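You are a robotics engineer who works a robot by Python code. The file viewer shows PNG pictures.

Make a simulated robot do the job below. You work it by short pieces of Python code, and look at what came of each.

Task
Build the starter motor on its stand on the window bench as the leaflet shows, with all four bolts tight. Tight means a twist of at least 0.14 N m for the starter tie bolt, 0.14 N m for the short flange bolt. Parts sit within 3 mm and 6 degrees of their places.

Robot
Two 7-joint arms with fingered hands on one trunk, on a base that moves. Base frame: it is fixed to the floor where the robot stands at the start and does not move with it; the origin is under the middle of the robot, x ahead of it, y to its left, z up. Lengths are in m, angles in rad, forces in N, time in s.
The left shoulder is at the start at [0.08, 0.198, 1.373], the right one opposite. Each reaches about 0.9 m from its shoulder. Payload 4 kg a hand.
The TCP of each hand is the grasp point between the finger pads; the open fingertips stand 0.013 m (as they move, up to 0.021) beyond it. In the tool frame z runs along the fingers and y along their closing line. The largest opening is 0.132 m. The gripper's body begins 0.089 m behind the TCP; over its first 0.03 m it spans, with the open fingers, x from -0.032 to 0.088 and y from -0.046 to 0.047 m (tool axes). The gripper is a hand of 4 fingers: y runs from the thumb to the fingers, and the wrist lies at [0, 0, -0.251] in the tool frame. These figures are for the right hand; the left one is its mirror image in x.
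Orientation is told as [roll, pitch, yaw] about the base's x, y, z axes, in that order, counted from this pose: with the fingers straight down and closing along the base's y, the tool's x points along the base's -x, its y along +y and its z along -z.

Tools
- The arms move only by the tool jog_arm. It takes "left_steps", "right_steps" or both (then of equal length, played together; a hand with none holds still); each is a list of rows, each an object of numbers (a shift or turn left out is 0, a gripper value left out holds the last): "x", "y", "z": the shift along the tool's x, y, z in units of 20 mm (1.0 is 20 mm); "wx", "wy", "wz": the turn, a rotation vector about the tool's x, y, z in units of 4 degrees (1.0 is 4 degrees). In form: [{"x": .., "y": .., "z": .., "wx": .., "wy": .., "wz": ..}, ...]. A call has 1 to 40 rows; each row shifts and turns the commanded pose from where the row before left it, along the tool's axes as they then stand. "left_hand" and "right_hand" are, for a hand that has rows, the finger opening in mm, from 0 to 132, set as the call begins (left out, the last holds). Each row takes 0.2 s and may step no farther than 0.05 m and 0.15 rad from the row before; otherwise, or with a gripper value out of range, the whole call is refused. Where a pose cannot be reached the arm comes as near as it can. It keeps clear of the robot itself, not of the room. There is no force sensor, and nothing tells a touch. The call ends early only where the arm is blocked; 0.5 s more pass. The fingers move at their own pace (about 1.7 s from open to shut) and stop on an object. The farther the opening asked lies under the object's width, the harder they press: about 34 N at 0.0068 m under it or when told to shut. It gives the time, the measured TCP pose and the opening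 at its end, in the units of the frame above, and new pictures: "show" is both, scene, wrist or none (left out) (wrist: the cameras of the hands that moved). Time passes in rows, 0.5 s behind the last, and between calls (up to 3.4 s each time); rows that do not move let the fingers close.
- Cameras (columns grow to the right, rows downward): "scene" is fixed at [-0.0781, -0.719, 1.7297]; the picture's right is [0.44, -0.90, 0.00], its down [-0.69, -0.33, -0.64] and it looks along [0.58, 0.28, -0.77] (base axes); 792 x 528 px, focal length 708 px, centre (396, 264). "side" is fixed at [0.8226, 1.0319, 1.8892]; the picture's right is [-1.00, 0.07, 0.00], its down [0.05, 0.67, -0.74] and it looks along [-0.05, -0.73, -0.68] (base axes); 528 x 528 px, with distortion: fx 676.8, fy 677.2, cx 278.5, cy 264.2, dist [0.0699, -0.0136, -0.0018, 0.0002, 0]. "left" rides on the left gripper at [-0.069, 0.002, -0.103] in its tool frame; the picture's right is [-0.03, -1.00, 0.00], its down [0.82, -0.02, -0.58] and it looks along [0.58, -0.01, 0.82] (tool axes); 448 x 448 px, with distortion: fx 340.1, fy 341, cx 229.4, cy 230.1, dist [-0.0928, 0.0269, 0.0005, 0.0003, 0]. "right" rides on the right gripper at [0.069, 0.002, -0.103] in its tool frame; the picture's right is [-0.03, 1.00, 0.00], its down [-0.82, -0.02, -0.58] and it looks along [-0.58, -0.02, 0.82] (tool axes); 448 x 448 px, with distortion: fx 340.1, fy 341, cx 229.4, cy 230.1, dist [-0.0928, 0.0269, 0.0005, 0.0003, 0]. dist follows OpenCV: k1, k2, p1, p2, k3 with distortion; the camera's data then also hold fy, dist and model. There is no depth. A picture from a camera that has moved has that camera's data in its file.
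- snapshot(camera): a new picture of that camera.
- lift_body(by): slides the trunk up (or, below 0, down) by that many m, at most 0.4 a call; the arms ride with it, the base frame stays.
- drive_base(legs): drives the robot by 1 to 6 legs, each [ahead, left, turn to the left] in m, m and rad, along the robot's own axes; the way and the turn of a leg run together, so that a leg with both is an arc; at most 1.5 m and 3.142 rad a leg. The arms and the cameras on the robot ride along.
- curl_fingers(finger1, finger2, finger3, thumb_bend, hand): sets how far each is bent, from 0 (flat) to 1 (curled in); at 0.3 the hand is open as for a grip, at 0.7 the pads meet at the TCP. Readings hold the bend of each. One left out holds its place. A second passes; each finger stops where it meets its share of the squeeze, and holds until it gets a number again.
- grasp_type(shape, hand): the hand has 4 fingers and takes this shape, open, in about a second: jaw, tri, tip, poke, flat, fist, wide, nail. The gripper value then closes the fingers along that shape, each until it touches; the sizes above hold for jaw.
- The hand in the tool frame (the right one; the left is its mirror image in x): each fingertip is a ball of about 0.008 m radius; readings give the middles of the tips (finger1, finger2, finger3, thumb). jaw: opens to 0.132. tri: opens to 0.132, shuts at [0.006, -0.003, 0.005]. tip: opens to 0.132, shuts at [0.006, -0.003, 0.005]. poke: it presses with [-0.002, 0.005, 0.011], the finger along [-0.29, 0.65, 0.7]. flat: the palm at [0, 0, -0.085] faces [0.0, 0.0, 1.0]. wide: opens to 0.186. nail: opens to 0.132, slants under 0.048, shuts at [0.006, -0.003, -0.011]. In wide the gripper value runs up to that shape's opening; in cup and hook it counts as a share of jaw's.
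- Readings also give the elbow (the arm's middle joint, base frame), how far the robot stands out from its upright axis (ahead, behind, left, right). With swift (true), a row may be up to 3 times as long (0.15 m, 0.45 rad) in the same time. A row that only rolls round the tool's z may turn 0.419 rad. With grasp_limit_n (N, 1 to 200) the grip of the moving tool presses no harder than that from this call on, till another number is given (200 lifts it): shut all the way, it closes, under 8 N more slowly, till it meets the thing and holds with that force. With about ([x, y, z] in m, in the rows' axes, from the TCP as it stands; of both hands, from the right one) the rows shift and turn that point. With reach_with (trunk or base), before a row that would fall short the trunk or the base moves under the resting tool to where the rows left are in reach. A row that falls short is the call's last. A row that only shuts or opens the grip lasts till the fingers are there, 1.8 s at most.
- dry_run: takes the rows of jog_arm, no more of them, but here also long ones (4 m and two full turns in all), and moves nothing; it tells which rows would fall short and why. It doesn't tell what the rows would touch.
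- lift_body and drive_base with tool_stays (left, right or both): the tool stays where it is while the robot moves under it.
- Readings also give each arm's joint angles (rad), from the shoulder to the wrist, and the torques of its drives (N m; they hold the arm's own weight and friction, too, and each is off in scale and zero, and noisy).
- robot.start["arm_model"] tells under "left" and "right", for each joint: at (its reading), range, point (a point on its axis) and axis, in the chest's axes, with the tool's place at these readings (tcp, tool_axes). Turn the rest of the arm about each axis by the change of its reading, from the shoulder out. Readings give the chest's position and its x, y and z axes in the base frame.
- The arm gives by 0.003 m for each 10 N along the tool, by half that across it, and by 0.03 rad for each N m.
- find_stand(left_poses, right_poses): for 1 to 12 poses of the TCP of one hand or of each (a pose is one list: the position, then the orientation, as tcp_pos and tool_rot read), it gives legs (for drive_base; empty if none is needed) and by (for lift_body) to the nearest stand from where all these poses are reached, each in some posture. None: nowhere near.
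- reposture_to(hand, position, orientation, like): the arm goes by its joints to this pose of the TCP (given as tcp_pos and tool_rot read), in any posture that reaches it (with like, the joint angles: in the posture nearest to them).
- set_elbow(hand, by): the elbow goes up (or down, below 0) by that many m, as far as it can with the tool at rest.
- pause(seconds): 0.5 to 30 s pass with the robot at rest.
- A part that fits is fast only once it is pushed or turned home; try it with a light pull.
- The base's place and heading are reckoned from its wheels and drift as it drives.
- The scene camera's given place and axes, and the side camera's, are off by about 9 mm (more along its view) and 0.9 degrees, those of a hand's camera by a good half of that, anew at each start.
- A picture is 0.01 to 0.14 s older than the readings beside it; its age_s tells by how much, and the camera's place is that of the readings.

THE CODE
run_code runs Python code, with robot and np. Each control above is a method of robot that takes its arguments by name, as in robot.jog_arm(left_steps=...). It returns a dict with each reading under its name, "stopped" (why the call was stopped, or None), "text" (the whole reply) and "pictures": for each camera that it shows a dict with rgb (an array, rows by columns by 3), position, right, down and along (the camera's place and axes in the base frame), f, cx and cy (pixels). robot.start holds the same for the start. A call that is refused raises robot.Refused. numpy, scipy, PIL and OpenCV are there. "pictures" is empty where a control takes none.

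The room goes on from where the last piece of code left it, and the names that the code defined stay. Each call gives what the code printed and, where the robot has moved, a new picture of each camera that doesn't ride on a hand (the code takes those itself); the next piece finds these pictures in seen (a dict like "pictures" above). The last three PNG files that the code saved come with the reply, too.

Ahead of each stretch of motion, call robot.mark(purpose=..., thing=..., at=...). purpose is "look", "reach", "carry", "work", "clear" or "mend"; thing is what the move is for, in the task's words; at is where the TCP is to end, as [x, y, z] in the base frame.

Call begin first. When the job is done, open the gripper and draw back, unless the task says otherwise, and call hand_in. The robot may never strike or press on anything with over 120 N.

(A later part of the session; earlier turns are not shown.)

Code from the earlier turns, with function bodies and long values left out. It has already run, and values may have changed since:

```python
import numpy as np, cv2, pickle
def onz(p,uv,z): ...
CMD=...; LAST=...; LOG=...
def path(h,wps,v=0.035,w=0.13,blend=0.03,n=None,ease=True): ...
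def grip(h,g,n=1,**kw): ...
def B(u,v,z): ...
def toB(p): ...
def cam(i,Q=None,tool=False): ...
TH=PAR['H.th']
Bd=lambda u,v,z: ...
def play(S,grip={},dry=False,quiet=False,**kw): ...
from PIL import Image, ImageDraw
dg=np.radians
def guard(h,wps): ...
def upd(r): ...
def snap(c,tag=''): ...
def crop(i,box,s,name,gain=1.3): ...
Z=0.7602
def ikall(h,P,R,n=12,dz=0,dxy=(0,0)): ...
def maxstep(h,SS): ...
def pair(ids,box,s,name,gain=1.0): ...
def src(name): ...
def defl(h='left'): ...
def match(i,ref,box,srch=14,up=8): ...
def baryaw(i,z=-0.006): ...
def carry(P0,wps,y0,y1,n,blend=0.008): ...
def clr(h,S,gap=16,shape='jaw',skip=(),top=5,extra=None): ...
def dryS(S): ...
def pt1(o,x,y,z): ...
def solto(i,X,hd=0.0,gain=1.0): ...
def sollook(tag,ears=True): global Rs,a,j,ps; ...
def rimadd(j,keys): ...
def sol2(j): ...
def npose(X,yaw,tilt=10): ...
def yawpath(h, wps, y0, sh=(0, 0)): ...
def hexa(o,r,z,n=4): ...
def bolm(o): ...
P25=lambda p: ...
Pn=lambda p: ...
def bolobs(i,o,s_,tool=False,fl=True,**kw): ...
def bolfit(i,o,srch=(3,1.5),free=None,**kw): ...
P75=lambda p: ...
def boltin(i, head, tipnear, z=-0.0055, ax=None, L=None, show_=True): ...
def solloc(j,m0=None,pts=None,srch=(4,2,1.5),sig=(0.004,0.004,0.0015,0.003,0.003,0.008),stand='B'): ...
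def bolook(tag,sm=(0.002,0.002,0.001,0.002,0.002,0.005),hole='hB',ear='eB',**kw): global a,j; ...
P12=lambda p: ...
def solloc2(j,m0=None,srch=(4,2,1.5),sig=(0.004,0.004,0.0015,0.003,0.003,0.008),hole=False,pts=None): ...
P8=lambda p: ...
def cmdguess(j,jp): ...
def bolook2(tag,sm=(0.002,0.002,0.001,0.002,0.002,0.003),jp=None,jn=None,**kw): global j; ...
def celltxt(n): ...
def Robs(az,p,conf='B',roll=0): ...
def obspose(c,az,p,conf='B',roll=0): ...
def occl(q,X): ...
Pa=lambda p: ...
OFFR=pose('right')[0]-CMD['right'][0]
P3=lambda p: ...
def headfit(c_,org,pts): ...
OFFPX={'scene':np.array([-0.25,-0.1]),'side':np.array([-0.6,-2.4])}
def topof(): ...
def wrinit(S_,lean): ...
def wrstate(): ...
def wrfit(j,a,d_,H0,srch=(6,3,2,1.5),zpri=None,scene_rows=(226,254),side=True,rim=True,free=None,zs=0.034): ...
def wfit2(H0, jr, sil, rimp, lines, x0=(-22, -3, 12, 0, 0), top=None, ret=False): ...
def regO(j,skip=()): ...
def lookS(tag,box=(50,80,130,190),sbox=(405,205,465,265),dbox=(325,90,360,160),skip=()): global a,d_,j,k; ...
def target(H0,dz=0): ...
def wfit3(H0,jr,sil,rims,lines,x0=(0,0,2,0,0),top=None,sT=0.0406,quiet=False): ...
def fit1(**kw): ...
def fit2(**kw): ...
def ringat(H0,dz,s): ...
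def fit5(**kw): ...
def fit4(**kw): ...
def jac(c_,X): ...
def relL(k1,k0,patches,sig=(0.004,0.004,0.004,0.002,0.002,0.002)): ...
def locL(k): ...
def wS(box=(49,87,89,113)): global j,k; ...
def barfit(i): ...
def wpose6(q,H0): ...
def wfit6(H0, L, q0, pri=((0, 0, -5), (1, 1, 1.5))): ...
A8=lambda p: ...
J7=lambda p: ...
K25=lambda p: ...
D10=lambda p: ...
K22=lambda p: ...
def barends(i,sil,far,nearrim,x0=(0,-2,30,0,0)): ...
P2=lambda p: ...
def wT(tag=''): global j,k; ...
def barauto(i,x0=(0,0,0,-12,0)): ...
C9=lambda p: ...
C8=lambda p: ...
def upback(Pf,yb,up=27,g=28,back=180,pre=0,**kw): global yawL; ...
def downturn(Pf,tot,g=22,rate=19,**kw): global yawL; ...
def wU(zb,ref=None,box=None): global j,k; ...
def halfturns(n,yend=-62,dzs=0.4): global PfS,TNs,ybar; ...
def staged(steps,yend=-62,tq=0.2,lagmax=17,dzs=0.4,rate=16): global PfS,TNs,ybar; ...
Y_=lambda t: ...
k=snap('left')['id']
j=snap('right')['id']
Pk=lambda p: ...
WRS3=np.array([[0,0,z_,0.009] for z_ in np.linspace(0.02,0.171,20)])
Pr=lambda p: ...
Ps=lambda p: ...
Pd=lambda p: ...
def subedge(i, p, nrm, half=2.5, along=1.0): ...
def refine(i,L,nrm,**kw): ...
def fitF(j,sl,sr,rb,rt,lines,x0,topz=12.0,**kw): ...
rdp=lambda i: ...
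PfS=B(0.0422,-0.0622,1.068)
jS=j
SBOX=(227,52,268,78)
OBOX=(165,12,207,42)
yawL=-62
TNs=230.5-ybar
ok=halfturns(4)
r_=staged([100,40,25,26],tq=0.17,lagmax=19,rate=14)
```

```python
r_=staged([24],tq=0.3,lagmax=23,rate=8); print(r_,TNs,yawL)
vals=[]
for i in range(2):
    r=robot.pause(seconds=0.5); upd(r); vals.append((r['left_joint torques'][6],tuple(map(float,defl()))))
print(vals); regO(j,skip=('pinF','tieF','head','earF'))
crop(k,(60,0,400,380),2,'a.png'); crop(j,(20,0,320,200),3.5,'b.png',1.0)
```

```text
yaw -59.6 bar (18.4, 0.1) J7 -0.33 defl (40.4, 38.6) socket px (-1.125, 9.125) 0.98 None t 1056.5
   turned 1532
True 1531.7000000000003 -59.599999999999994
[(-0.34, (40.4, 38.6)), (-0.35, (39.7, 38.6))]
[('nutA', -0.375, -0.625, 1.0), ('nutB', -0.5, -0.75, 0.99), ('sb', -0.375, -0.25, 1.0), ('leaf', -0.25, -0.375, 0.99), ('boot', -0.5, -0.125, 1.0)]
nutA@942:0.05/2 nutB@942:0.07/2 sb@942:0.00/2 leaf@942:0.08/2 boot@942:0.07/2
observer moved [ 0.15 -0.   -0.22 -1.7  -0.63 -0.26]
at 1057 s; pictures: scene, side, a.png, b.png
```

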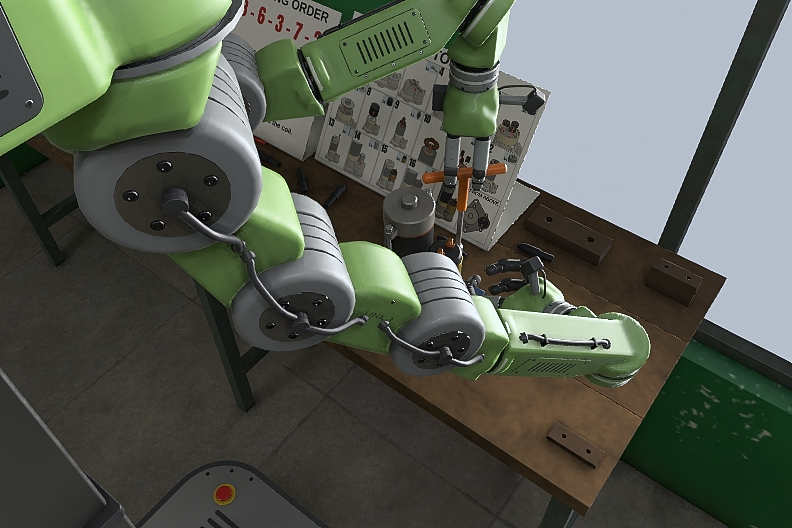

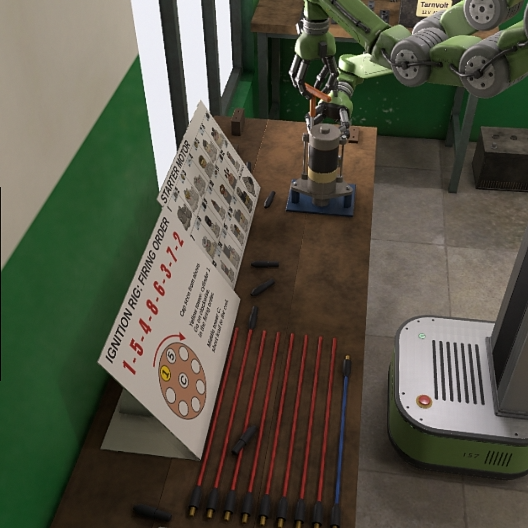

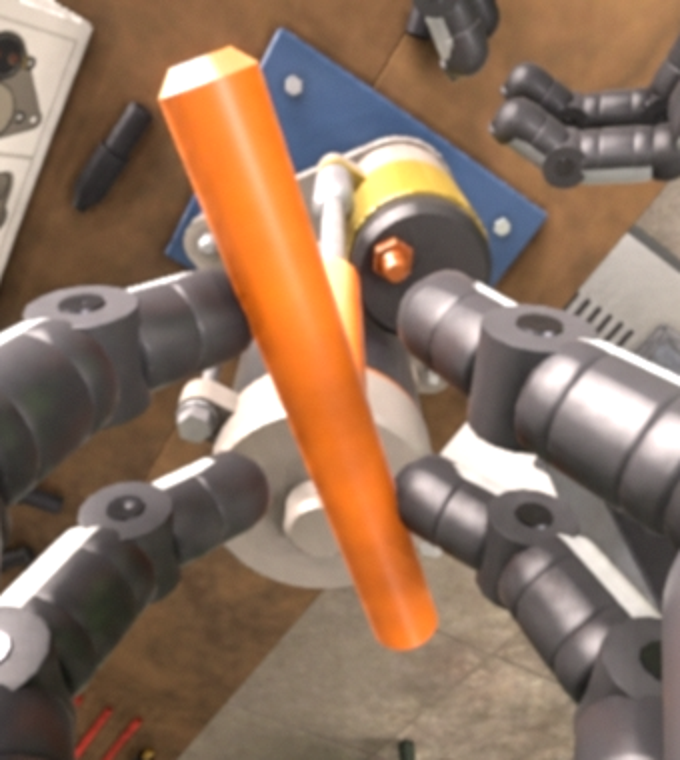

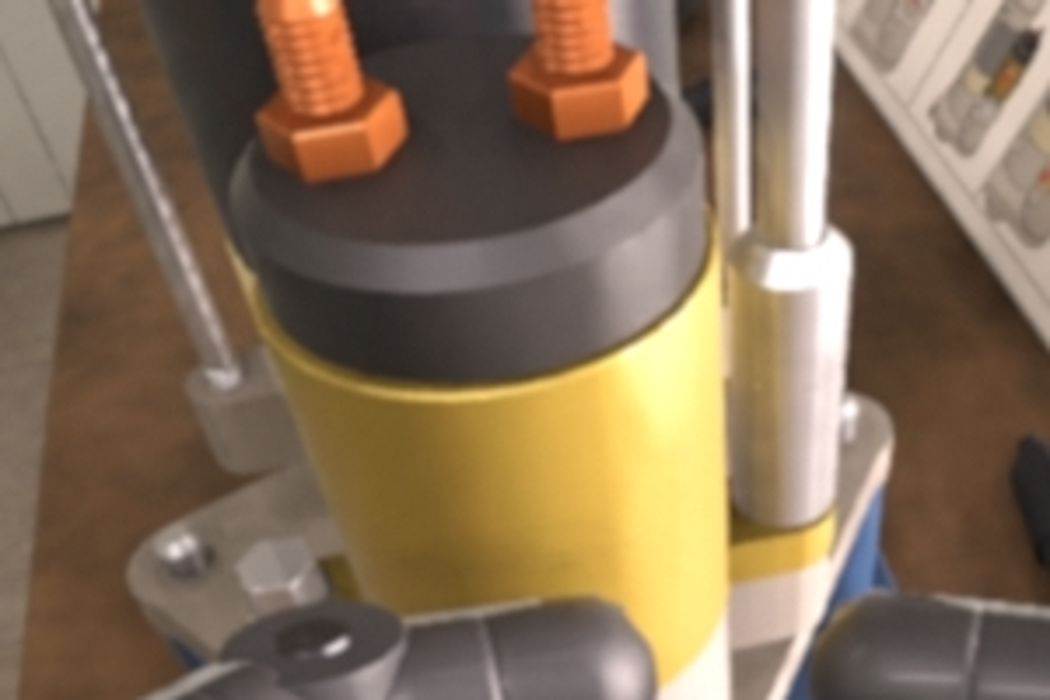

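```python
Pc=B(0.0422,-0.0620,1.046); yb=-40.0
robot.mark(purpose='reach',thing='socket wrench (fingertips under its T-bar)',at=Pc.tolist())
S=[(PfS,Y_(-53)),(PfS,Y_(-45)),(PfS+(Pc-PfS)*0.12,Y_(yb)),(PfS+(Pc-PfS)*0.45,Y_(yb)),(PfS+(Pc-PfS)*0.8,Y_(yb)),(Pc,Y_(yb))]
yawL=yb; r=play({'left':S}); k=snap('left')['id']; j=snap('right')['id']
print(baryaw(k,-0.014),LAST['left_joint torques'],match(j,jS,SBOX,14),match(j,jS,OBOX,5),np.round(np.array(LAST['left_fingertips'])*1000,1).tolist())
crop(k,(60,0,400,400),2.2,'a.png')
st=robot.start['pictures']; print(st.keys())
Image.fromarray(np.hstack([np.array(st['side']['rgb'])[300:528,80:400],LOG[snap('side')['id']]['rgb'][300:528,80:400]])).resize((1600,570),Image.BICUBIC).save('b.png')
```

```text
left pos [ 0.624  -0.4853  1.0478] rpy [ 0.    -0.004 -0.91 ] | meas-cmd mm [-5.7 -4.3  1.8] mrad [-3.1 -2.5 -8.8] w 0.0198 t 1059.2
(np.float64(1.2), np.float64(-0.86)) [-0.22, 16.63, 13.11, 5.5, 0.12, -0.1, 0.02] (-1.0, 10.25, 0.97) (0.625, 0.75, 1.0) [[-17.7, 18.6, 4.1], [17.9, 19.4, 5.2], [18.4, -17.2, 4.4], [-18.8, -19.2, 6.3]]
dict_keys(['scene', 'right', 'left', 'side'])
at 1059 s; pictures: scene, side, a.png, b.png
```

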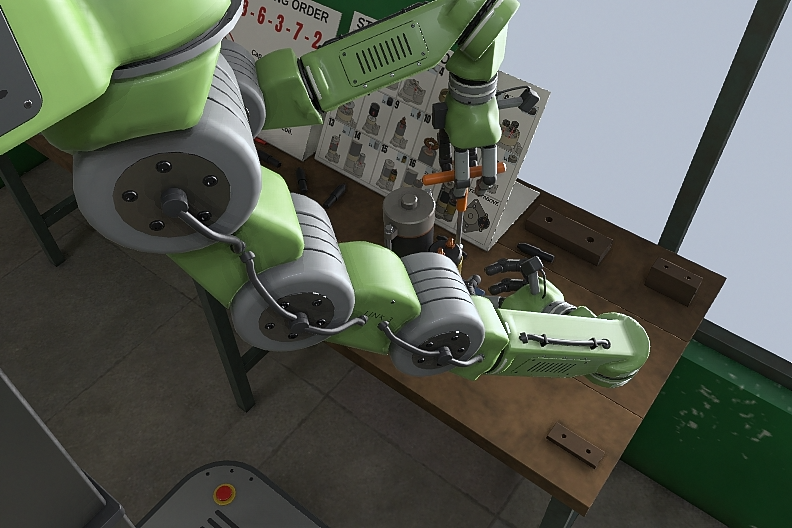

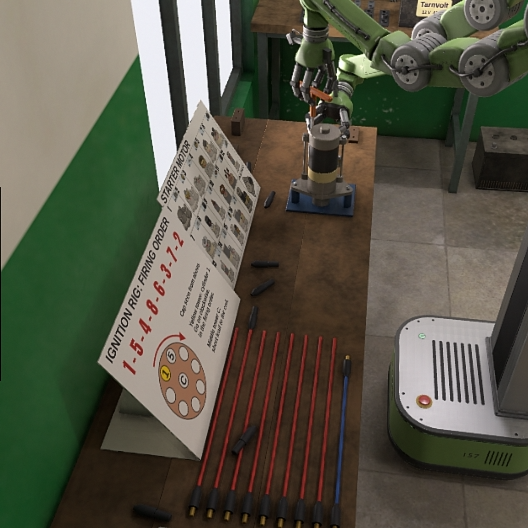

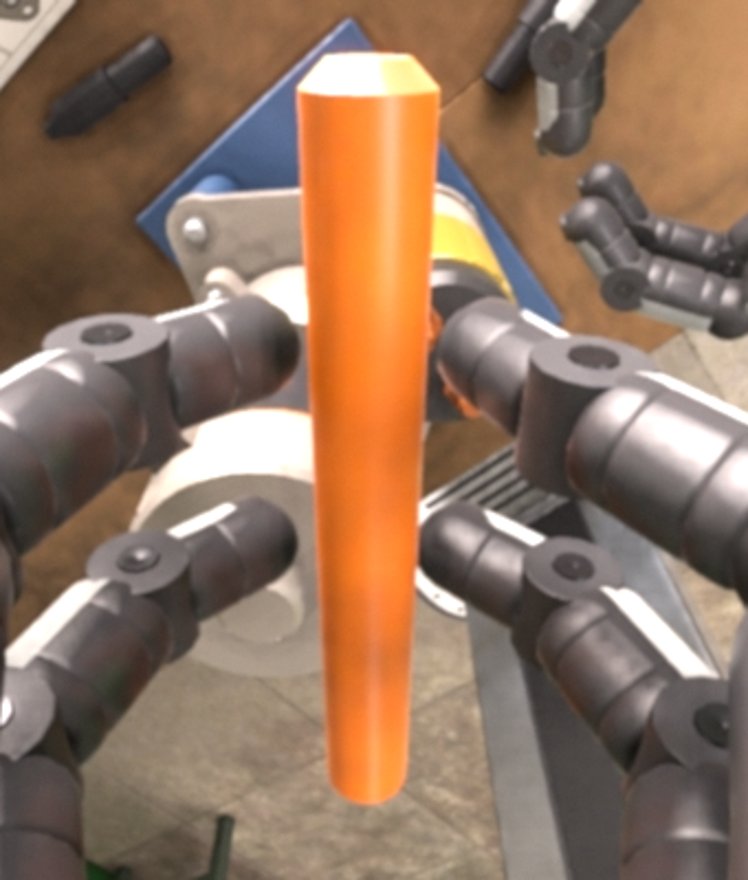

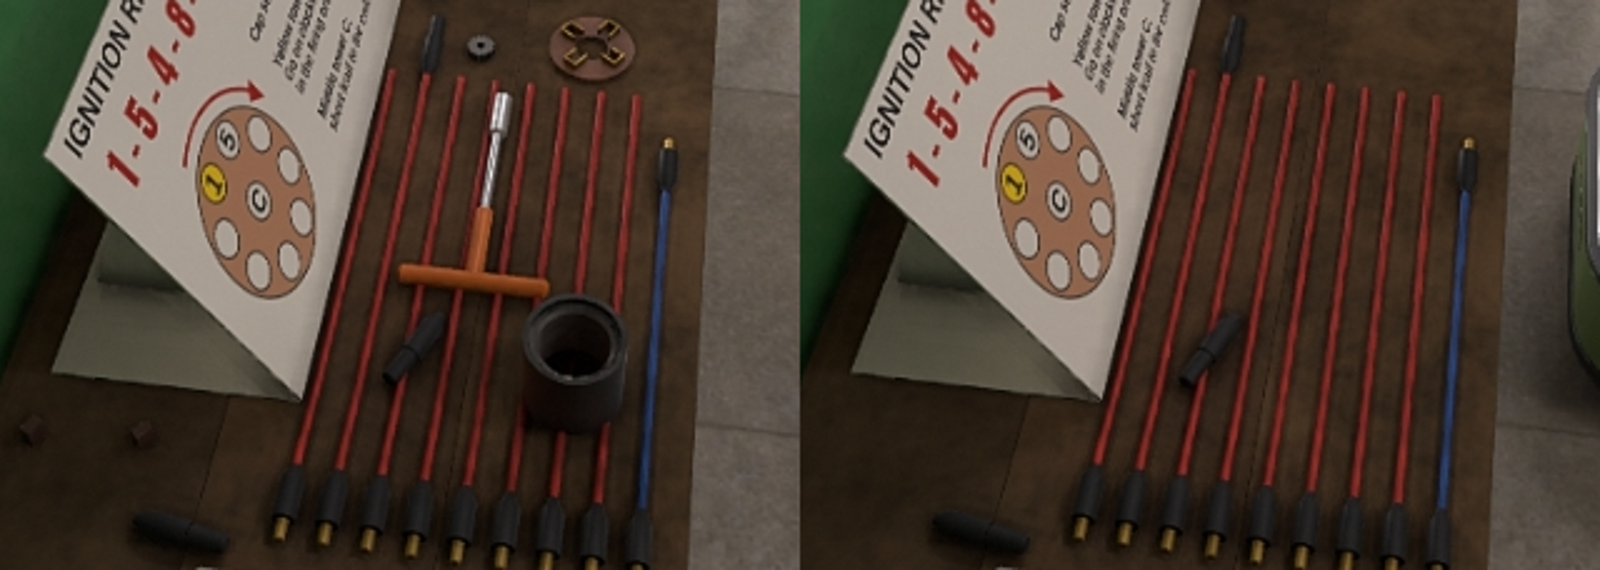

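```python
Rc_=Y_(-41); yawL=-41
play({'left':[(Pc,Rc_)]},{'left':0},grasp_limit_n=7,quiet=True); grip('left',0)
robot.mark(purpose='carry',thing='socket wrench off the far short flange bolt',at=(Pc+Bd(3,0,26)).tolist())
play({'left':[(Pc+Bd(*d),Rc_) for d in ((0,0,2.5),(0,0,5.5),(0,0,9),(0,0,13.5),(1,0,19),(3,0,26))]})
lookS('off far short',box=(205,20,305,170),skip=('pinF','tieF','head','earF')); crop(k,(60,0,400,400),2,'c.png'); crop(j,(40,80,300,190),5,'b.png',1.0)
```

```text
left pos [ 0.624  -0.486   1.0462] rpy [ 0.    -0.002 -0.93 ] | meas-cmd mm [-5.7 -5.   0.2] mrad [ -1.6  -1.2 -11.4] w 0.0001 t 1061.1
tips [[-17.6, 6.2, 5.9], [18.7, 6.3, 5.0], [18.1, -6.6, 5.2], [-18.2, -5.1, 5.3]] [0.7, 0.71, 0.71, 0.7]
left pos [ 0.6268 -0.4863  1.0732] rpy [-0.002 -0.002 -0.93 ] | meas-cmd mm [-5.9 -4.7  1.2] mrad [ -2.8   0.4 -11.4] w 0.0001 t 1062.8
[('nutA', -0.5, -0.875, 0.99), ('nutB', -0.625, -0.875, 0.99), ('sb', -0.375, -0.25, 1.0), ('leaf', -0.25, -0.375, 1.0), ('boot', -0.5, -0.125, 1.0)]
nutA@947:0.03/2 nutB@947:0.05/2 sb@947:0.02/2 leaf@947:0.07/2 boot@947:0.06/2
observer moved [ 0.17 -0.04 -0.28 -1.34 -0.62 -0.22]
946 947 948 949 bar (np.float64(4.0), np.float64(1.74)) [[-17.6, 6.2, 5.9], [18.7, 6.3, 5.0], [17.8, -4.8, 4.9], [-19.5, -3.5, 5.5]] [-0.9, 17.7, 13.83, 5.94, 0.01, -0.06, -0.06]
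at 1063 s; pictures: scene, side, a.png, c.png, b.png
```

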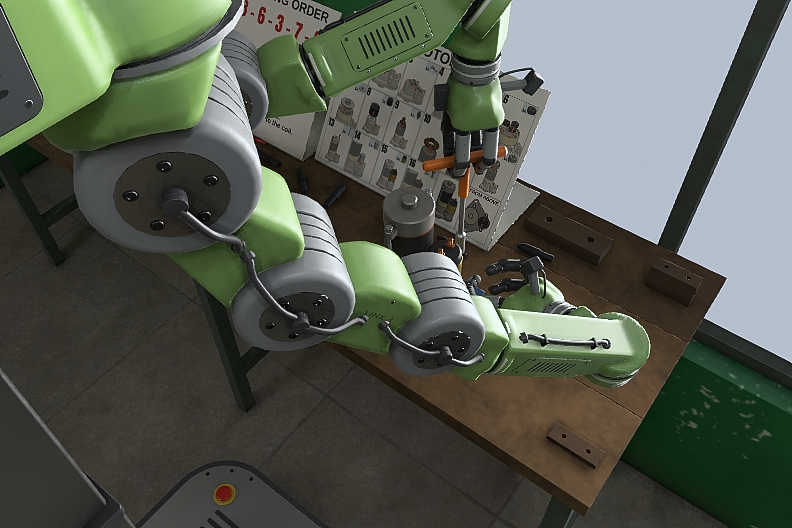

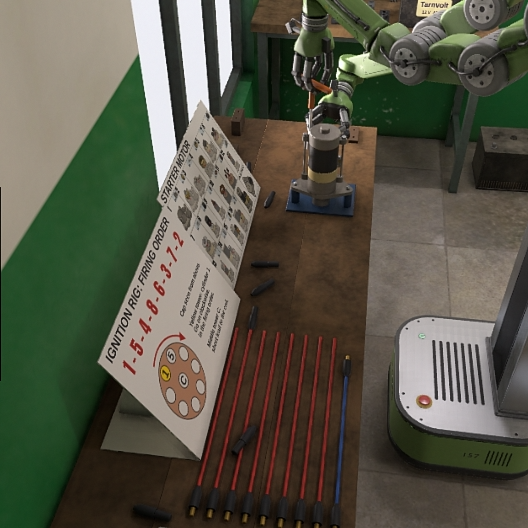

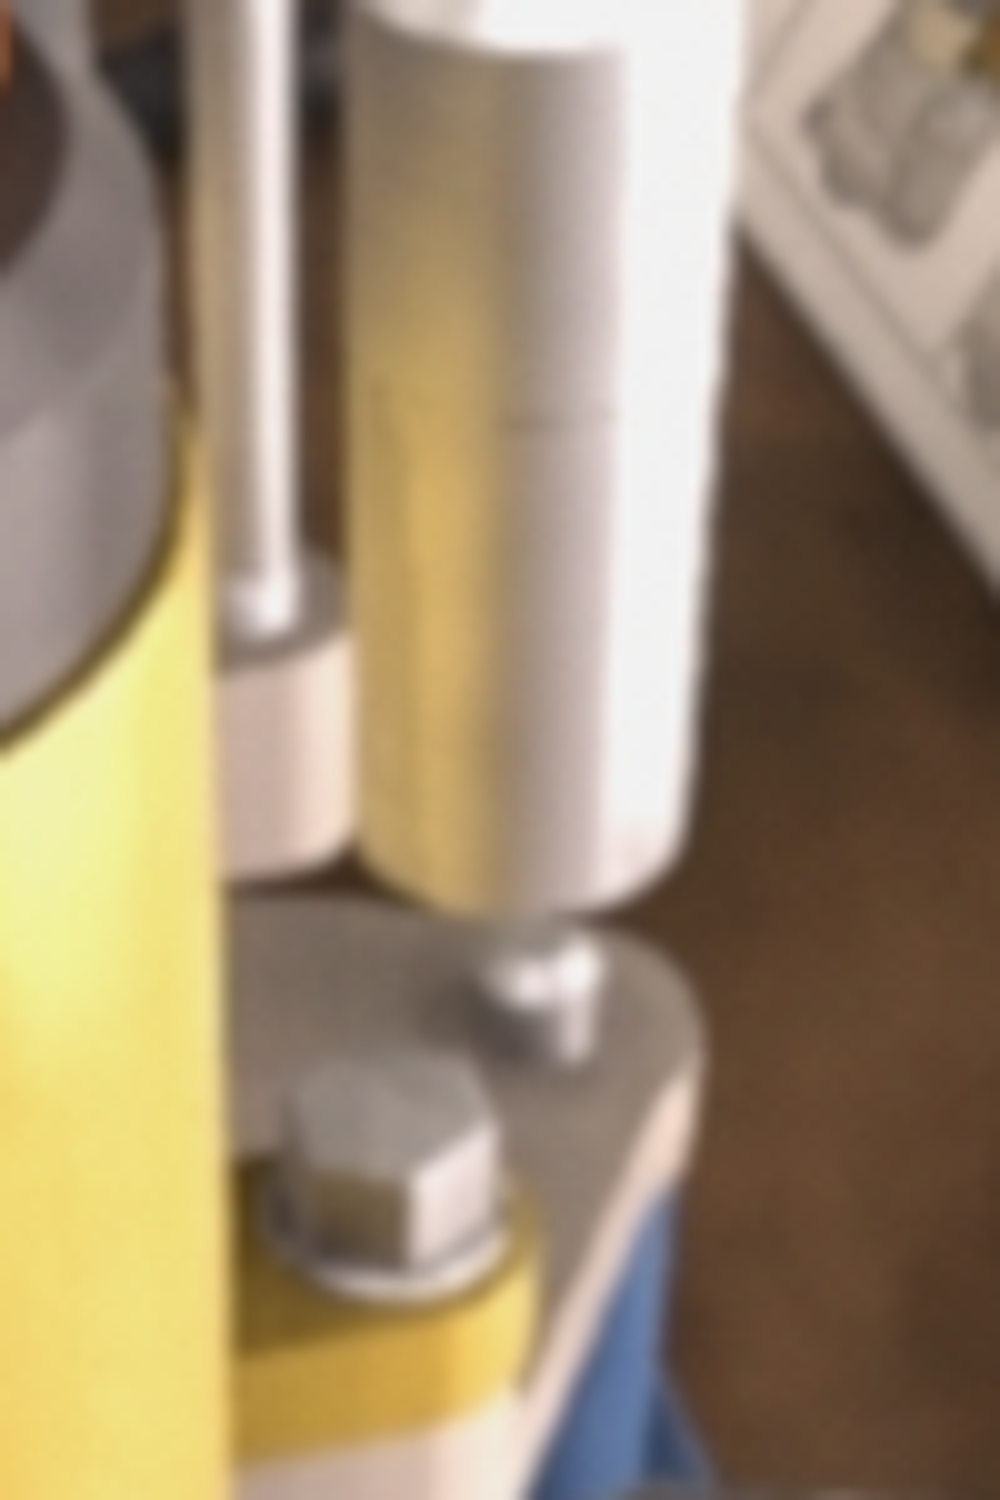

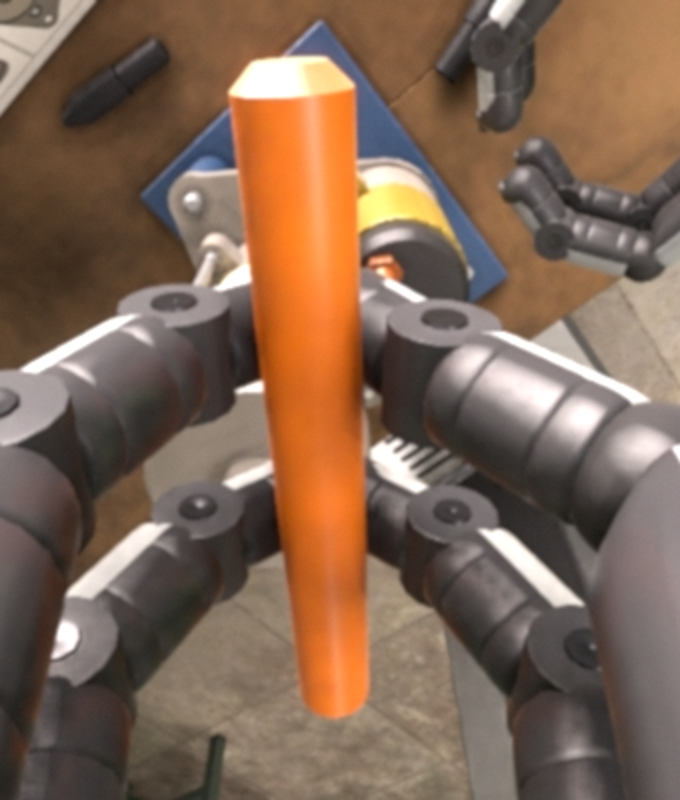

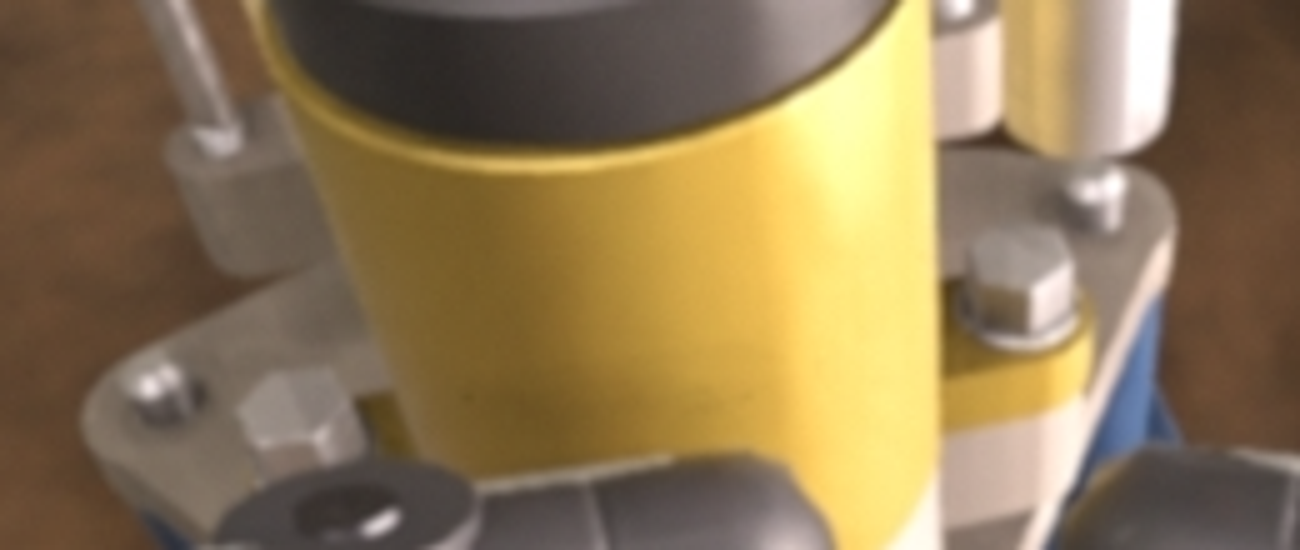

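```python
ids=sorted(LOG.keys()) if isinstance(LOG,dict) else range(len(LOG))
last=None
for i in ids:
    p=LOG[i]
    if p.get('cam')!='left' or 'read' not in p or 'cmd' not in p: continue
    b=toB(p['cmd'][0])
    if b[2]>1.13 and b[2]<1.2 and abs(b[1])<0.01 and abs(abs(b[0])-0.048)<0.006:
        rd=p['read']
        if rd['t']==last: continue
        last=rd['t']; t_=np.array(rd['left_fingertips'])*1000
        yw=np.degrees(rd['left_tool_rot'][2]-TH)
        print(i,'t',rd['t'],'u',round(b[0],3),'z',round(b[2],4),'yaw',round(yw),'J7',rd['left_joint torques'][6],'w',rd['left_grip_width'],'diag',round(t_[0,1]-t_[2,1],1),round(t_[1,1]-t_[3,1],1))
```

```text
372 t 534.6 u 0.047 z 1.194 yaw -123 J7 -0.01 w 0.0034 diag 22.0 20.2
376 t 537.1 u 0.044 z 1.173 yaw -123 J7 -0.07 w 0.0037 diag 21.4 20.4
385 t 539.4 u 0.05 z 1.174 yaw -123 J7 -0.01 w 0.0055 diag 21.4 20.7
393 t 540.9 u 0.05 z 1.163 yaw -123 J7 -0.04 w 0.0035 diag 20.3 19.6
425 t 562.5 u 0.048 z 1.1712 yaw -123 J7 -0.03 w 0.0006 diag 5.7 9.0
429 t 564.0 u 0.049 z 1.1701 yaw -123 J7 -0.01 w 0.0006 diag 5.7 9.0
435 t 566.2 u 0.049 z 1.1616 yaw -123 J7 -0.02 w 0.0006 diag 5.7 9.0
439 t 567.1 u 0.049 z 1.1556 yaw -123 J7 0.02 w 0.0007 diag 9.0 11.5
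443 t 569.2 u 0.049 z 1.154 yaw -164 J7 -0.06 w 0.0006 diag 9.0 11.5
447 t 570.7 u 0.049 z 1.154 yaw 171 J7 -0.06 w 0.0006 diag 9.0 11.5
451 t 573.4 u 0.047 z 1.153 yaw 51 J7 0.01 w 0.0007 diag 9.0 11.5
455 t 575.6 u 0.047 z 1.1523 yaw -67 J7 0.0 w 0.0007 diag 9.0 11.5
459 t 577.9 u 0.047 z 1.1723 yaw -48 J7 -0.07 w 0.0294 diag 43.6 44.6
463 t 581.4 u 0.047 z 1.1712 yaw 131 J7 0.02 w 0.022 diag 37.2 38.9
464 t 585.2 u 0.047 z 1.1712 yaw -62 J7 0.0 w 0.022 diag 37.2 38.9
468 t 593.2 u 0.047 z 1.1712 yaw -62 J7 -0.01 w 0.022 diag 37.2 38.9
472 t 602.0 u 0.047 z 1.1698 yaw -62 J7 -0.05 w 0.022 diag 37.2 38.9
476 t 610.9 u 0.047 z 1.1692 yaw -62 J7 -0.04 w 0.022 diag 37.2 38.9
480 t 620.7 u 0.047 z 1.1688 yaw -62 J7 -0.08 w 0.022 diag 37.2 38.9
484 t 630.6 u 0.047 z 1.1683 yaw -62 J7 -0.06 w 0.022 diag 38.8 38.9
488 t 642.0 u 0.047 z 1.168 yaw 23 J7 -0.04 w 0.0223 diag 38.3 38.9
492 t 646.3 u 0.047 z 1.168 yaw -63 J7 -0.13 w 0.0216 diag 38.4 38.9
496 t 649.7 u 0.047 z 1.168 yaw 147 J7 -0.06 w 0.0214 diag 38.4 36.7
500 t 651.9 u 0.047 z 1.153 yaw 133 J7 -0.03 w 0.0048 diag 19.6 20.1
504 t 657.9 u -0.05 z 1.179 yaw -131 J7 0.0 w 0.0023 diag 16.6 15.2
511 t 661.8 u -0.05 z 1.179 yaw -131 J7 -0.04 w 0.0007 diag 16.5 14.2
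515 t 663.3 u -0.052 z 1.1746 yaw -134 J7 -0.06 w 0.0091 diag 21.8 25.2
520 t 665.8 u -0.052 z 1.1746 yaw -134 J7 -0.04 w 0.0034 diag 16.8 19.9
524 t 668.3 u -0.052 z 1.1792 yaw -131 J7 -0.07 w 0.0034 diag 16.8 19.9
528 t 669.3 u -0.054 z 1.1713 yaw -131 J7 -0.04 w 0.0034 diag 16.8 19.9
532 t 670.6 u -0.053 z 1.1643 yaw -131 J7 0.0 w 0.0025 diag 11.4 13.7
537 t 674.6 u -0.052 z 1.178 yaw -134 J7 -0.04 w 0.0 diag 6.8 9.5
547 t 678.0 u -0.054 z 1.162 yaw -134 J7 0.01 w 0.0 diag 6.8 9.5
565 t 685.8 u -0.049 z 1.154 yaw -64 J7 -0.04 w 0.0 diag 9.8 9.9
569 t 691.8 u -0.049 z 1.1722 yaw -65 J7 -0.06 w 0.0228 diag 38.1 37.3
573 t 697.8 u -0.049 z 1.1718 yaw -65 J7 -0.06 w 0.0227 diag 38.1 37.3
575 t 703.5 u -0.049 z 1.1714 yaw -66 J7 -0.01 w 0.0227 diag 38.1 37.3
577 t 709.2 u -0.049 z 1.1709 yaw -67 J7 0.02 w 0.0227 diag 38.1 37.3
579 t 716.8 u -0.049 z 1.1705 yaw -67 J7 -0.05 w 0.0227 diag 38.1 37.3
581 t 721.5 u -0.049 z 1.1701 yaw 97 J7 -0.01 w 0.0224 diag 38.1 37.3
583 t 722.8 u -0.049 z 1.1701 yaw 70 J7 0.0 w 0.0224 diag 38.1 37.3
585 t 723.9 u -0.049 z 1.1701 yaw 43 J7 -0.06 w 0.0224 diag 38.1 37.3
587 t 725.1 u -0.049 z 1.1701 yaw 15 J7 -0.07 w 0.0224 diag 38.1 37.3
589 t 726.3 u -0.049 z 1.1701 yaw -12 J7 -0.01 w 0.0224 diag 38.1 37.3
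591 t 727.5 u -0.049 z 1.1701 yaw -40 J7 -0.06 w 0.0227 diag 38.1 37.3
593 t 728.7 u -0.049 z 1.1701 yaw -67 J7 -0.09 w 0.0224 diag 39.1 37.3
597 t 733.7 u -0.049 z 1.1698 yaw 99 J7 -0.05 w 0.0227 diag 40.3 37.3
599 t 734.6 u -0.049 z 1.1698 yaw 84 J7 -0.09 w 0.023 diag 40.3 37.3
601 t 735.5 u -0.049 z 1.1698 yaw 69 J7 -0.12 w 0.0226 diag 39.1 37.3
603 t 736.2 u -0.049 z 1.1698 yaw 54 J7 -0.14 w 0.0224 diag 37.2 37.3
605 t 737.0 u -0.049 z 1.1698 yaw 39 J7 -0.1 w 0.0228 diag 38.6 37.3
607 t 737.7 u -0.049 z 1.1698 yaw 24 J7 -0.09 w 0.0225 diag 39.9 37.3
609 t 738.5 u -0.049 z 1.1698 yaw 9 J7 -0.1 w 0.0224 diag 39.4 37.3
611 t 739.4 u -0.049 z 1.1698 yaw -6 J7 -0.12 w 0.023 diag 40.1 37.3
613 t 740.2 u -0.049 z 1.1698 yaw -21 J7 -0.17 w 0.0226 diag 38.8 37.3
615 t 741.0 u -0.049 z 1.1698 yaw -36 J7 -0.16 w 0.0226 diag 38.8 37.3
617 t 741.9 u -0.049 z 1.1698 yaw -51 J7 -0.18 w 0.0222 diag 38.3 37.3
621 t 748.0 u -0.049 z 1.1695 yaw 74 J7 -0.21 w 0.0228 diag 41.6 37.3
623 t 749.1 u -0.049 z 1.1695 yaw 49 J7 -0.27 w 0.0226 diag 39.6 37.3
627 t 750.8 u -0.049 z 1.147 yaw 67 J7 -0.04 w 0.0219 diag 34.7 37.3
628 t 752.3 u -0.049 z 1.147 yaw 67 J7 -0.05 w 0.0001 diag 12.7 12.1
633 t 760.3 u 0.047 z 1.175 yaw -112 J7 -0.03 w 0.0001 diag 11.8 8.3
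637 t 761.8 u 0.049 z 1.162 yaw -116 J7 -0.03 w 0.0001 diag 10.6 9.7
647 t 764.7 u 0.048 z 1.1622 yaw -116 J7 -0.09 w 0.0001 diag 10.6 9.7
651 t 765.8 u 0.048 z 1.1547 yaw -116 J7 0.0 w 0.0001 diag 9.1 7.4
659 t 766.8 u 0.047 z 1.1495 yaw -114 J7 0.01 w 0.0001 diag 11.9 7.8
663 t 769.7 u 0.047 z 1.168 yaw 158 J7 -0.19 w 0.0223 diag 42.1 39.0
666 t 770.9 u 0.047 z 1.168 yaw 128 J7 -0.23 w 0.0224 diag 40.9 39.0
668 t 772.1 u 0.047 z 1.168 yaw 98 J7 -0.3 w 0.0219 diag 40.4 39.0
671 t 773.7 u 0.047 z 1.147 yaw 115 J7 -0.08 w 0.0218 diag 35.2 39.0
672 t 777.0 u 0.047 z 1.178 yaw 117 J7 -0.08 w 0.0001 diag 6.9 5.0
at 1063 s; pictures: none, as the robot has not moved
```

```python
for n in ['play','path','dryS','lift','guard','grip','go']: src(n)
print(toB(CMD['left'][0]),toB(CMD['right'][0]),LAST['chest position'],LAST['trunk travel left (down, up)'],toB(np.array(LAST['right_elbow'])),toB(np.array(LAST['left_elbow'])),LAST['right_joint angles'])
sp=st['side']; d_=snap('side')['id']; cs=cam(d_)
for nm,p,z_ in [('bar end a',(80+398/2.5,300+272/2.5),0.7677),('bar end b',(80+549/2.5,300+289/2.5),0.7677),('socket end',(80+502/2.5,300+93/2.5),0.7677),('boot tip',(80+438/2.5,300+315/2.5),0.768),('boot tail',(80+388/2.5,300+380/2.5),0.768),('boot2',(80+428/2.5,300+70/2.5),0.768),('boot2b',(80+438/2.5,300+17/2.5),0.768)]:
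    print(nm,toB(onz(cs,np.array(p)-0.5-OFFPX['side'],z_)))
```

```text
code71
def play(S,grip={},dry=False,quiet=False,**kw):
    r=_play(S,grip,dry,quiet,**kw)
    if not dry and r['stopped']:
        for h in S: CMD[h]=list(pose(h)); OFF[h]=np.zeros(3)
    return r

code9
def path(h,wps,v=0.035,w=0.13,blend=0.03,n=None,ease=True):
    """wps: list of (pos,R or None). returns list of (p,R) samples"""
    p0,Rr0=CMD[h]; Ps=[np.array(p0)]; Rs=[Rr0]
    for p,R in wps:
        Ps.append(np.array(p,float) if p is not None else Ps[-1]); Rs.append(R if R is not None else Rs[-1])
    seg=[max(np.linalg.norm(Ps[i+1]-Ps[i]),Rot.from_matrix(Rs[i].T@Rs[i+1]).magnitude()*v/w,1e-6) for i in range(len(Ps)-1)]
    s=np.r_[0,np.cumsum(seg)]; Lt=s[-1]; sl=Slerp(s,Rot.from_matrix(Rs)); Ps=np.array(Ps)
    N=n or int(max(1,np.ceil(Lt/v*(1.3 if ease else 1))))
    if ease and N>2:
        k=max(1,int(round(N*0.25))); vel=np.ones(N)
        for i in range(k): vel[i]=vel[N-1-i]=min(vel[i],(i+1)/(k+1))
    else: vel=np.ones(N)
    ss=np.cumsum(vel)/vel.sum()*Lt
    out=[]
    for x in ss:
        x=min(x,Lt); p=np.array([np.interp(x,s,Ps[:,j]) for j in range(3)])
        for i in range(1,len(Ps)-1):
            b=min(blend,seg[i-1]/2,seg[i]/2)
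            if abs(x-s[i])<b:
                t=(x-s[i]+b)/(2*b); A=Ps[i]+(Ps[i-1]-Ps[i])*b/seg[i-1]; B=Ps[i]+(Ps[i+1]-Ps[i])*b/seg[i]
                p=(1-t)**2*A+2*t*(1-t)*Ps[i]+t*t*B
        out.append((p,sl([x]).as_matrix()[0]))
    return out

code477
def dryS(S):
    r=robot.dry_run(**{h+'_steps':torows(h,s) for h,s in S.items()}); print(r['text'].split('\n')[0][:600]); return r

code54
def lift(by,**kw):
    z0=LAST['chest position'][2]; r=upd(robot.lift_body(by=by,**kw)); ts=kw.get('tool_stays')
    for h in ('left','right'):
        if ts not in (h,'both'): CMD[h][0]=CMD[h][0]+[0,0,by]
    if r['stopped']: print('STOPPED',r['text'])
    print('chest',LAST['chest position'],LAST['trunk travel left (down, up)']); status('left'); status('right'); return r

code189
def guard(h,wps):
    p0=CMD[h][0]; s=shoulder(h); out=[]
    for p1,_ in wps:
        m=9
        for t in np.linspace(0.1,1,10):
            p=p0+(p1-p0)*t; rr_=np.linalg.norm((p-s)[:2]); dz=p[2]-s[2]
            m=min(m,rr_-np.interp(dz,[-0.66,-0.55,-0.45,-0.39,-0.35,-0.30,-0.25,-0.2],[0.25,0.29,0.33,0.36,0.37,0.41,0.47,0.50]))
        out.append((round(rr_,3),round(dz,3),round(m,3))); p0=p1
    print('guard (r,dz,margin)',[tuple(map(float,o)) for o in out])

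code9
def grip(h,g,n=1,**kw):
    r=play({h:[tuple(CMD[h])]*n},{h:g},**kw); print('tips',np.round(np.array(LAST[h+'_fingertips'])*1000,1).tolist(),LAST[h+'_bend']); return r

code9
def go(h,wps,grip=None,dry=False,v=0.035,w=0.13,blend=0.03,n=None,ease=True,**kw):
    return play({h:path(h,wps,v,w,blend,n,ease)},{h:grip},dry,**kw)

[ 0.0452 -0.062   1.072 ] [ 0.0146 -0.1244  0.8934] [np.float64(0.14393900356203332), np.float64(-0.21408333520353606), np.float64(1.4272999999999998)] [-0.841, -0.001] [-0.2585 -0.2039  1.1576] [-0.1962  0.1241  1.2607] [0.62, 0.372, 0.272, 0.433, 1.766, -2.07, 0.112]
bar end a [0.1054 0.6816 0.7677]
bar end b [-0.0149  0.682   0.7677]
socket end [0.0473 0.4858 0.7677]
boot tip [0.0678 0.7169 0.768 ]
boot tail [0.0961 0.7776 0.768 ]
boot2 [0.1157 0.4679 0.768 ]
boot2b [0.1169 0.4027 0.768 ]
at 1063 s; pictures: none, as the robot has not moved
```

```python
P0=CMD['left'][0].copy(); ZE=1.160; BY=-0.208
OFFW=Bd(4.5,6.0,-11.8); US,VS=0.040,0.476
PE=B(US,VS,0)+OFFW; PE[2]=ZE
SL=carry(P0,[B(0.070,-0.058,1.135),B(0.092,0.0,1.165),B(0.088,0.12,1.16),B(0.07,0.32,1.148),PE],-41,178,40,blend=0.05)
print(maxstep('left',SL)); clr('left',[(p+Bd(-4.5,-6,0),R_) for p,R_ in SL],gap=0,extra=WRS3); guard('left',SL[3::4])
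PR0,RR0=CMD['right']; PRe=B(-0.025,-0.262,0.935)
SR=path('right',[(PR0+Bd(-6,-45,8),RR0),(PRe,RR0)],n=16,blend=0.02); SR=SR+[SR[-1]]*(40-len(SR))
clr('right',[(P+OFFR,R_) for P,R_ in SR],gap=14,shape='nail'); r=dryS({'left':SL,'right':SR})
def arcpose(th,shr=0.0015):
    t=dg(th); Lr=0.190-shr*np.cos(t)
    return B(US,VS+0.008+Lr*np.sin(t)-0.008*np.cos(t),Z+Lr*np.cos(t)+0.008*np.sin(t))+OFFW
for by_ in (BY,):
    SA=[(arcpose(th)-[0,0,by_],Y_(178)) for th in (0,15,30,45,60,70,78,85.3)]
    print(by_,[np.round(toB(p),3).tolist() for p,_ in SA]); r=dryS({'left':SL[3::4]+SA}); print(r['text'][:900])
```

```text
[np.float64(0.020749991801855747), np.float64(0.10330462329371914)]
left clear: [('sol', 5.4, 0, [0, 0, 147]), ('bf', 11.8, 0, [0, 0, 171]), ('tA', 12.4, 0, [0, 0, 131]), ('earF', 21.6, 10, [0, 0, 171]), ('hsF', 23.5, 0, [0, 0, 171])]
guard (r,dz,margin) [(0.583, -0.338, 0.203), (0.591, -0.297, 0.177), (0.575, -0.265, 0.123), (0.537, -0.266, 0.087), (0.506, -0.271, 0.06), (0.484, -0.276, 0.045), (0.475, -0.277, 0.038), (0.476, -0.272, 0.033), (0.483, -0.269, 0.033), (0.487, -0.267, 0.036)]
right clear: [('sol', 26.4, 0, [18, -15, -11]), ('bore', 41.1, 0, [-18, -15, -11]), ('flange', 50.9, 0, [-18, -15, -11]), ('tB', 51.0, 0, [18, -25, -14]), ('tA', 53.1, 0, [18, -15, -11])]
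right hand would fall short: row 14 (row 14: the arm is stretched; short by 0.008 m and 0.0 rad; the last pose is in reach with the trunk moved by -0.1 m; with reach_with the robot looks for a place from which the rows are in reach)
-0.208 [[0.044, 0.482, 1.145], [0.044, 0.531, 1.141], [0.045, 0.577, 1.124], [0.044, 0.618, 1.096], [0.044, 0.65, 1.058], [0.044, 0.665, 1.029], [0.044, 0.674, 1.004], [0.044, 0.679, 0.98]]
every row is in reach
every row is in reach
left fingertips at the last pose, as now bent (base frame): [[0.769, 0.225, 0.972], [0.803, 0.216, 0.974], [0.806, 0.227, 0.973], [0.77, 0.235, 0.972]]
at 1063 s; pictures: scene, side
```

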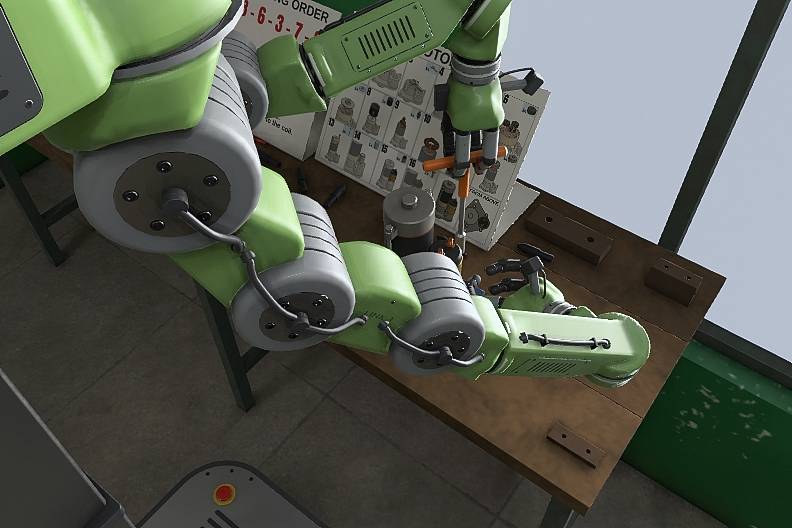

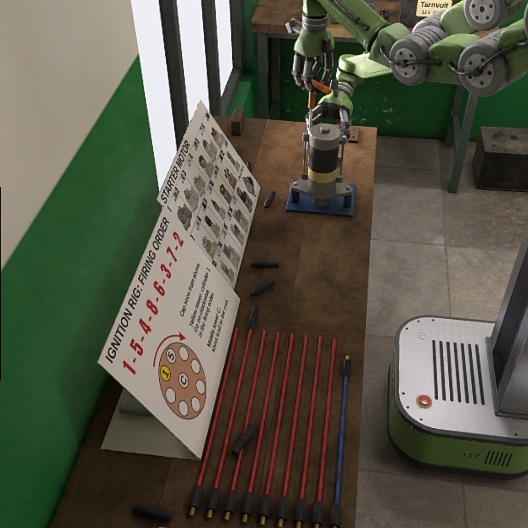

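```python
PRe=B(-0.085,-0.245,0.955)
SR=path('right',[(PR0+Bd(-18,-40,14),RR0),(PRe,RR0)],n=14,blend=0.02); SR=SR+[SR[-1]]*(40-len(SR))
clr('right',[(P+OFFR,R_) for P,R_ in SR],gap=14,shape='nail'); r=dryS({'left':SL,'right':SR})
r=dryS({'right':SR[:14]+[(PRe+[0,0,z_],RR0) for z_ in (0.04,0.08,0.12,0.16,0.21)]})
sols=ikall('right',PRe+[0,0,0.208],RR0,n=16); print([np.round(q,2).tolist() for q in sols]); src('armpts')
```

```text
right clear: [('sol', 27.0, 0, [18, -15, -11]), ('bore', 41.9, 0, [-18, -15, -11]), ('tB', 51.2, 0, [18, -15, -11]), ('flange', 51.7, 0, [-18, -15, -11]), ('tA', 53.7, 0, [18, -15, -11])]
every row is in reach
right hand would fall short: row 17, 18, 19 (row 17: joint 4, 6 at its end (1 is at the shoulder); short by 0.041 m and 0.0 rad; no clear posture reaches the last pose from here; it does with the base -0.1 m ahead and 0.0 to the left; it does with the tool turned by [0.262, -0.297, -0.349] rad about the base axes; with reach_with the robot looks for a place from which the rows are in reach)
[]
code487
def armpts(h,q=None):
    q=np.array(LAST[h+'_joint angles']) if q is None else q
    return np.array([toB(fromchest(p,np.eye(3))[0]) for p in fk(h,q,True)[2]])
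at 1063 s; pictures: scene, side
```

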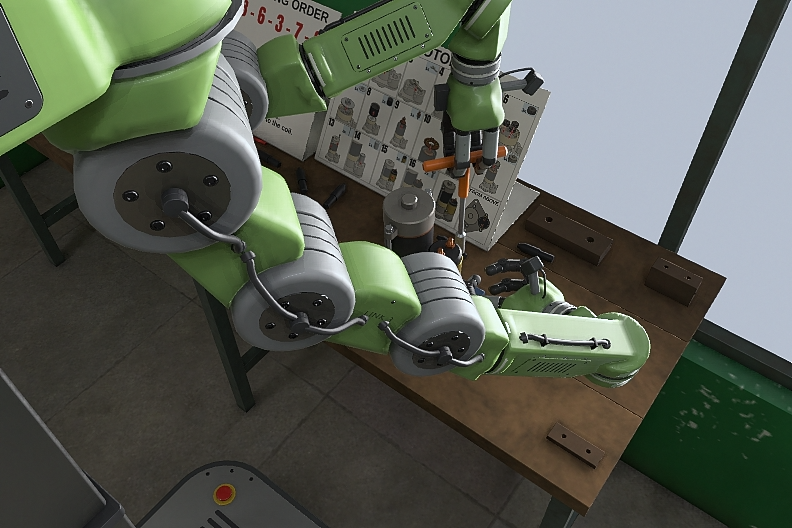

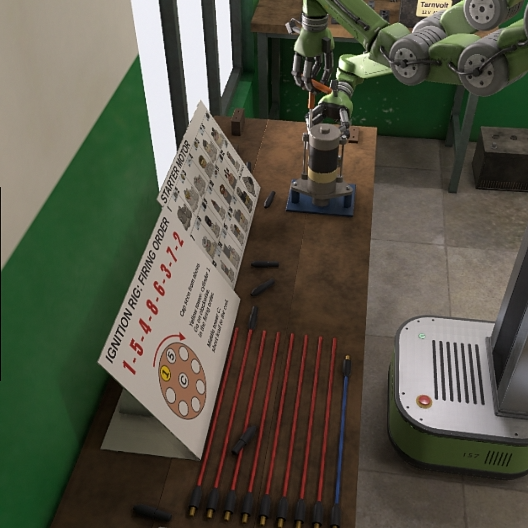

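```python
src('Robs'); src('obspose')
for pe,yw,pt in [((-0.06,-0.25,0.93),45,25),((-0.06,-0.25,0.93),45,45),((-0.05,-0.25,0.93),55,35),((-0.06,-0.26,0.92),35,40),((-0.04,-0.25,0.93),55,22)]:
    PRe=B(*pe); RRe=obspose((0,0,1),yw,pt)[1]
    SR=path('right',[(PR0+Bd(-12,-45,10),RR0),(PRe,RRe)],n=16,blend=0.02)
    print(pe,yw,pt,maxstep('right',SR)); r=dryS({'right':SR+[(PRe+[0,0,z_],RRe) for z_ in (0.04,0.08,0.12,0.16,0.21)]})
```

```text
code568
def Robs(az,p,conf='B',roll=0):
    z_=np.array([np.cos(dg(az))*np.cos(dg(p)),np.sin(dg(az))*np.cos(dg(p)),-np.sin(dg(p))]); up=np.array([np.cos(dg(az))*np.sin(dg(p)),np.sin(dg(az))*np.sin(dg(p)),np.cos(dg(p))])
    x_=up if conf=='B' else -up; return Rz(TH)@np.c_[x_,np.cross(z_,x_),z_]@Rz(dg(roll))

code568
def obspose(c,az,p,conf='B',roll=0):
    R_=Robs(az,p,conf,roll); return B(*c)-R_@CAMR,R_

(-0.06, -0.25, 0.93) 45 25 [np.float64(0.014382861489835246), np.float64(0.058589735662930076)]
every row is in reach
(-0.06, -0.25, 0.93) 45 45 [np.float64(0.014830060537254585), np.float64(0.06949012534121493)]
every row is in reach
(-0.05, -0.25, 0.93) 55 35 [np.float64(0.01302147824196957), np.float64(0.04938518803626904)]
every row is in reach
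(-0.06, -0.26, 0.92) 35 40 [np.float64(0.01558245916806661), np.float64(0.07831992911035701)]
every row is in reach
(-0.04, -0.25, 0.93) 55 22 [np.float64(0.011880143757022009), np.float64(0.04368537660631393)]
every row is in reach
at 1063 s; pictures: scene, side
```

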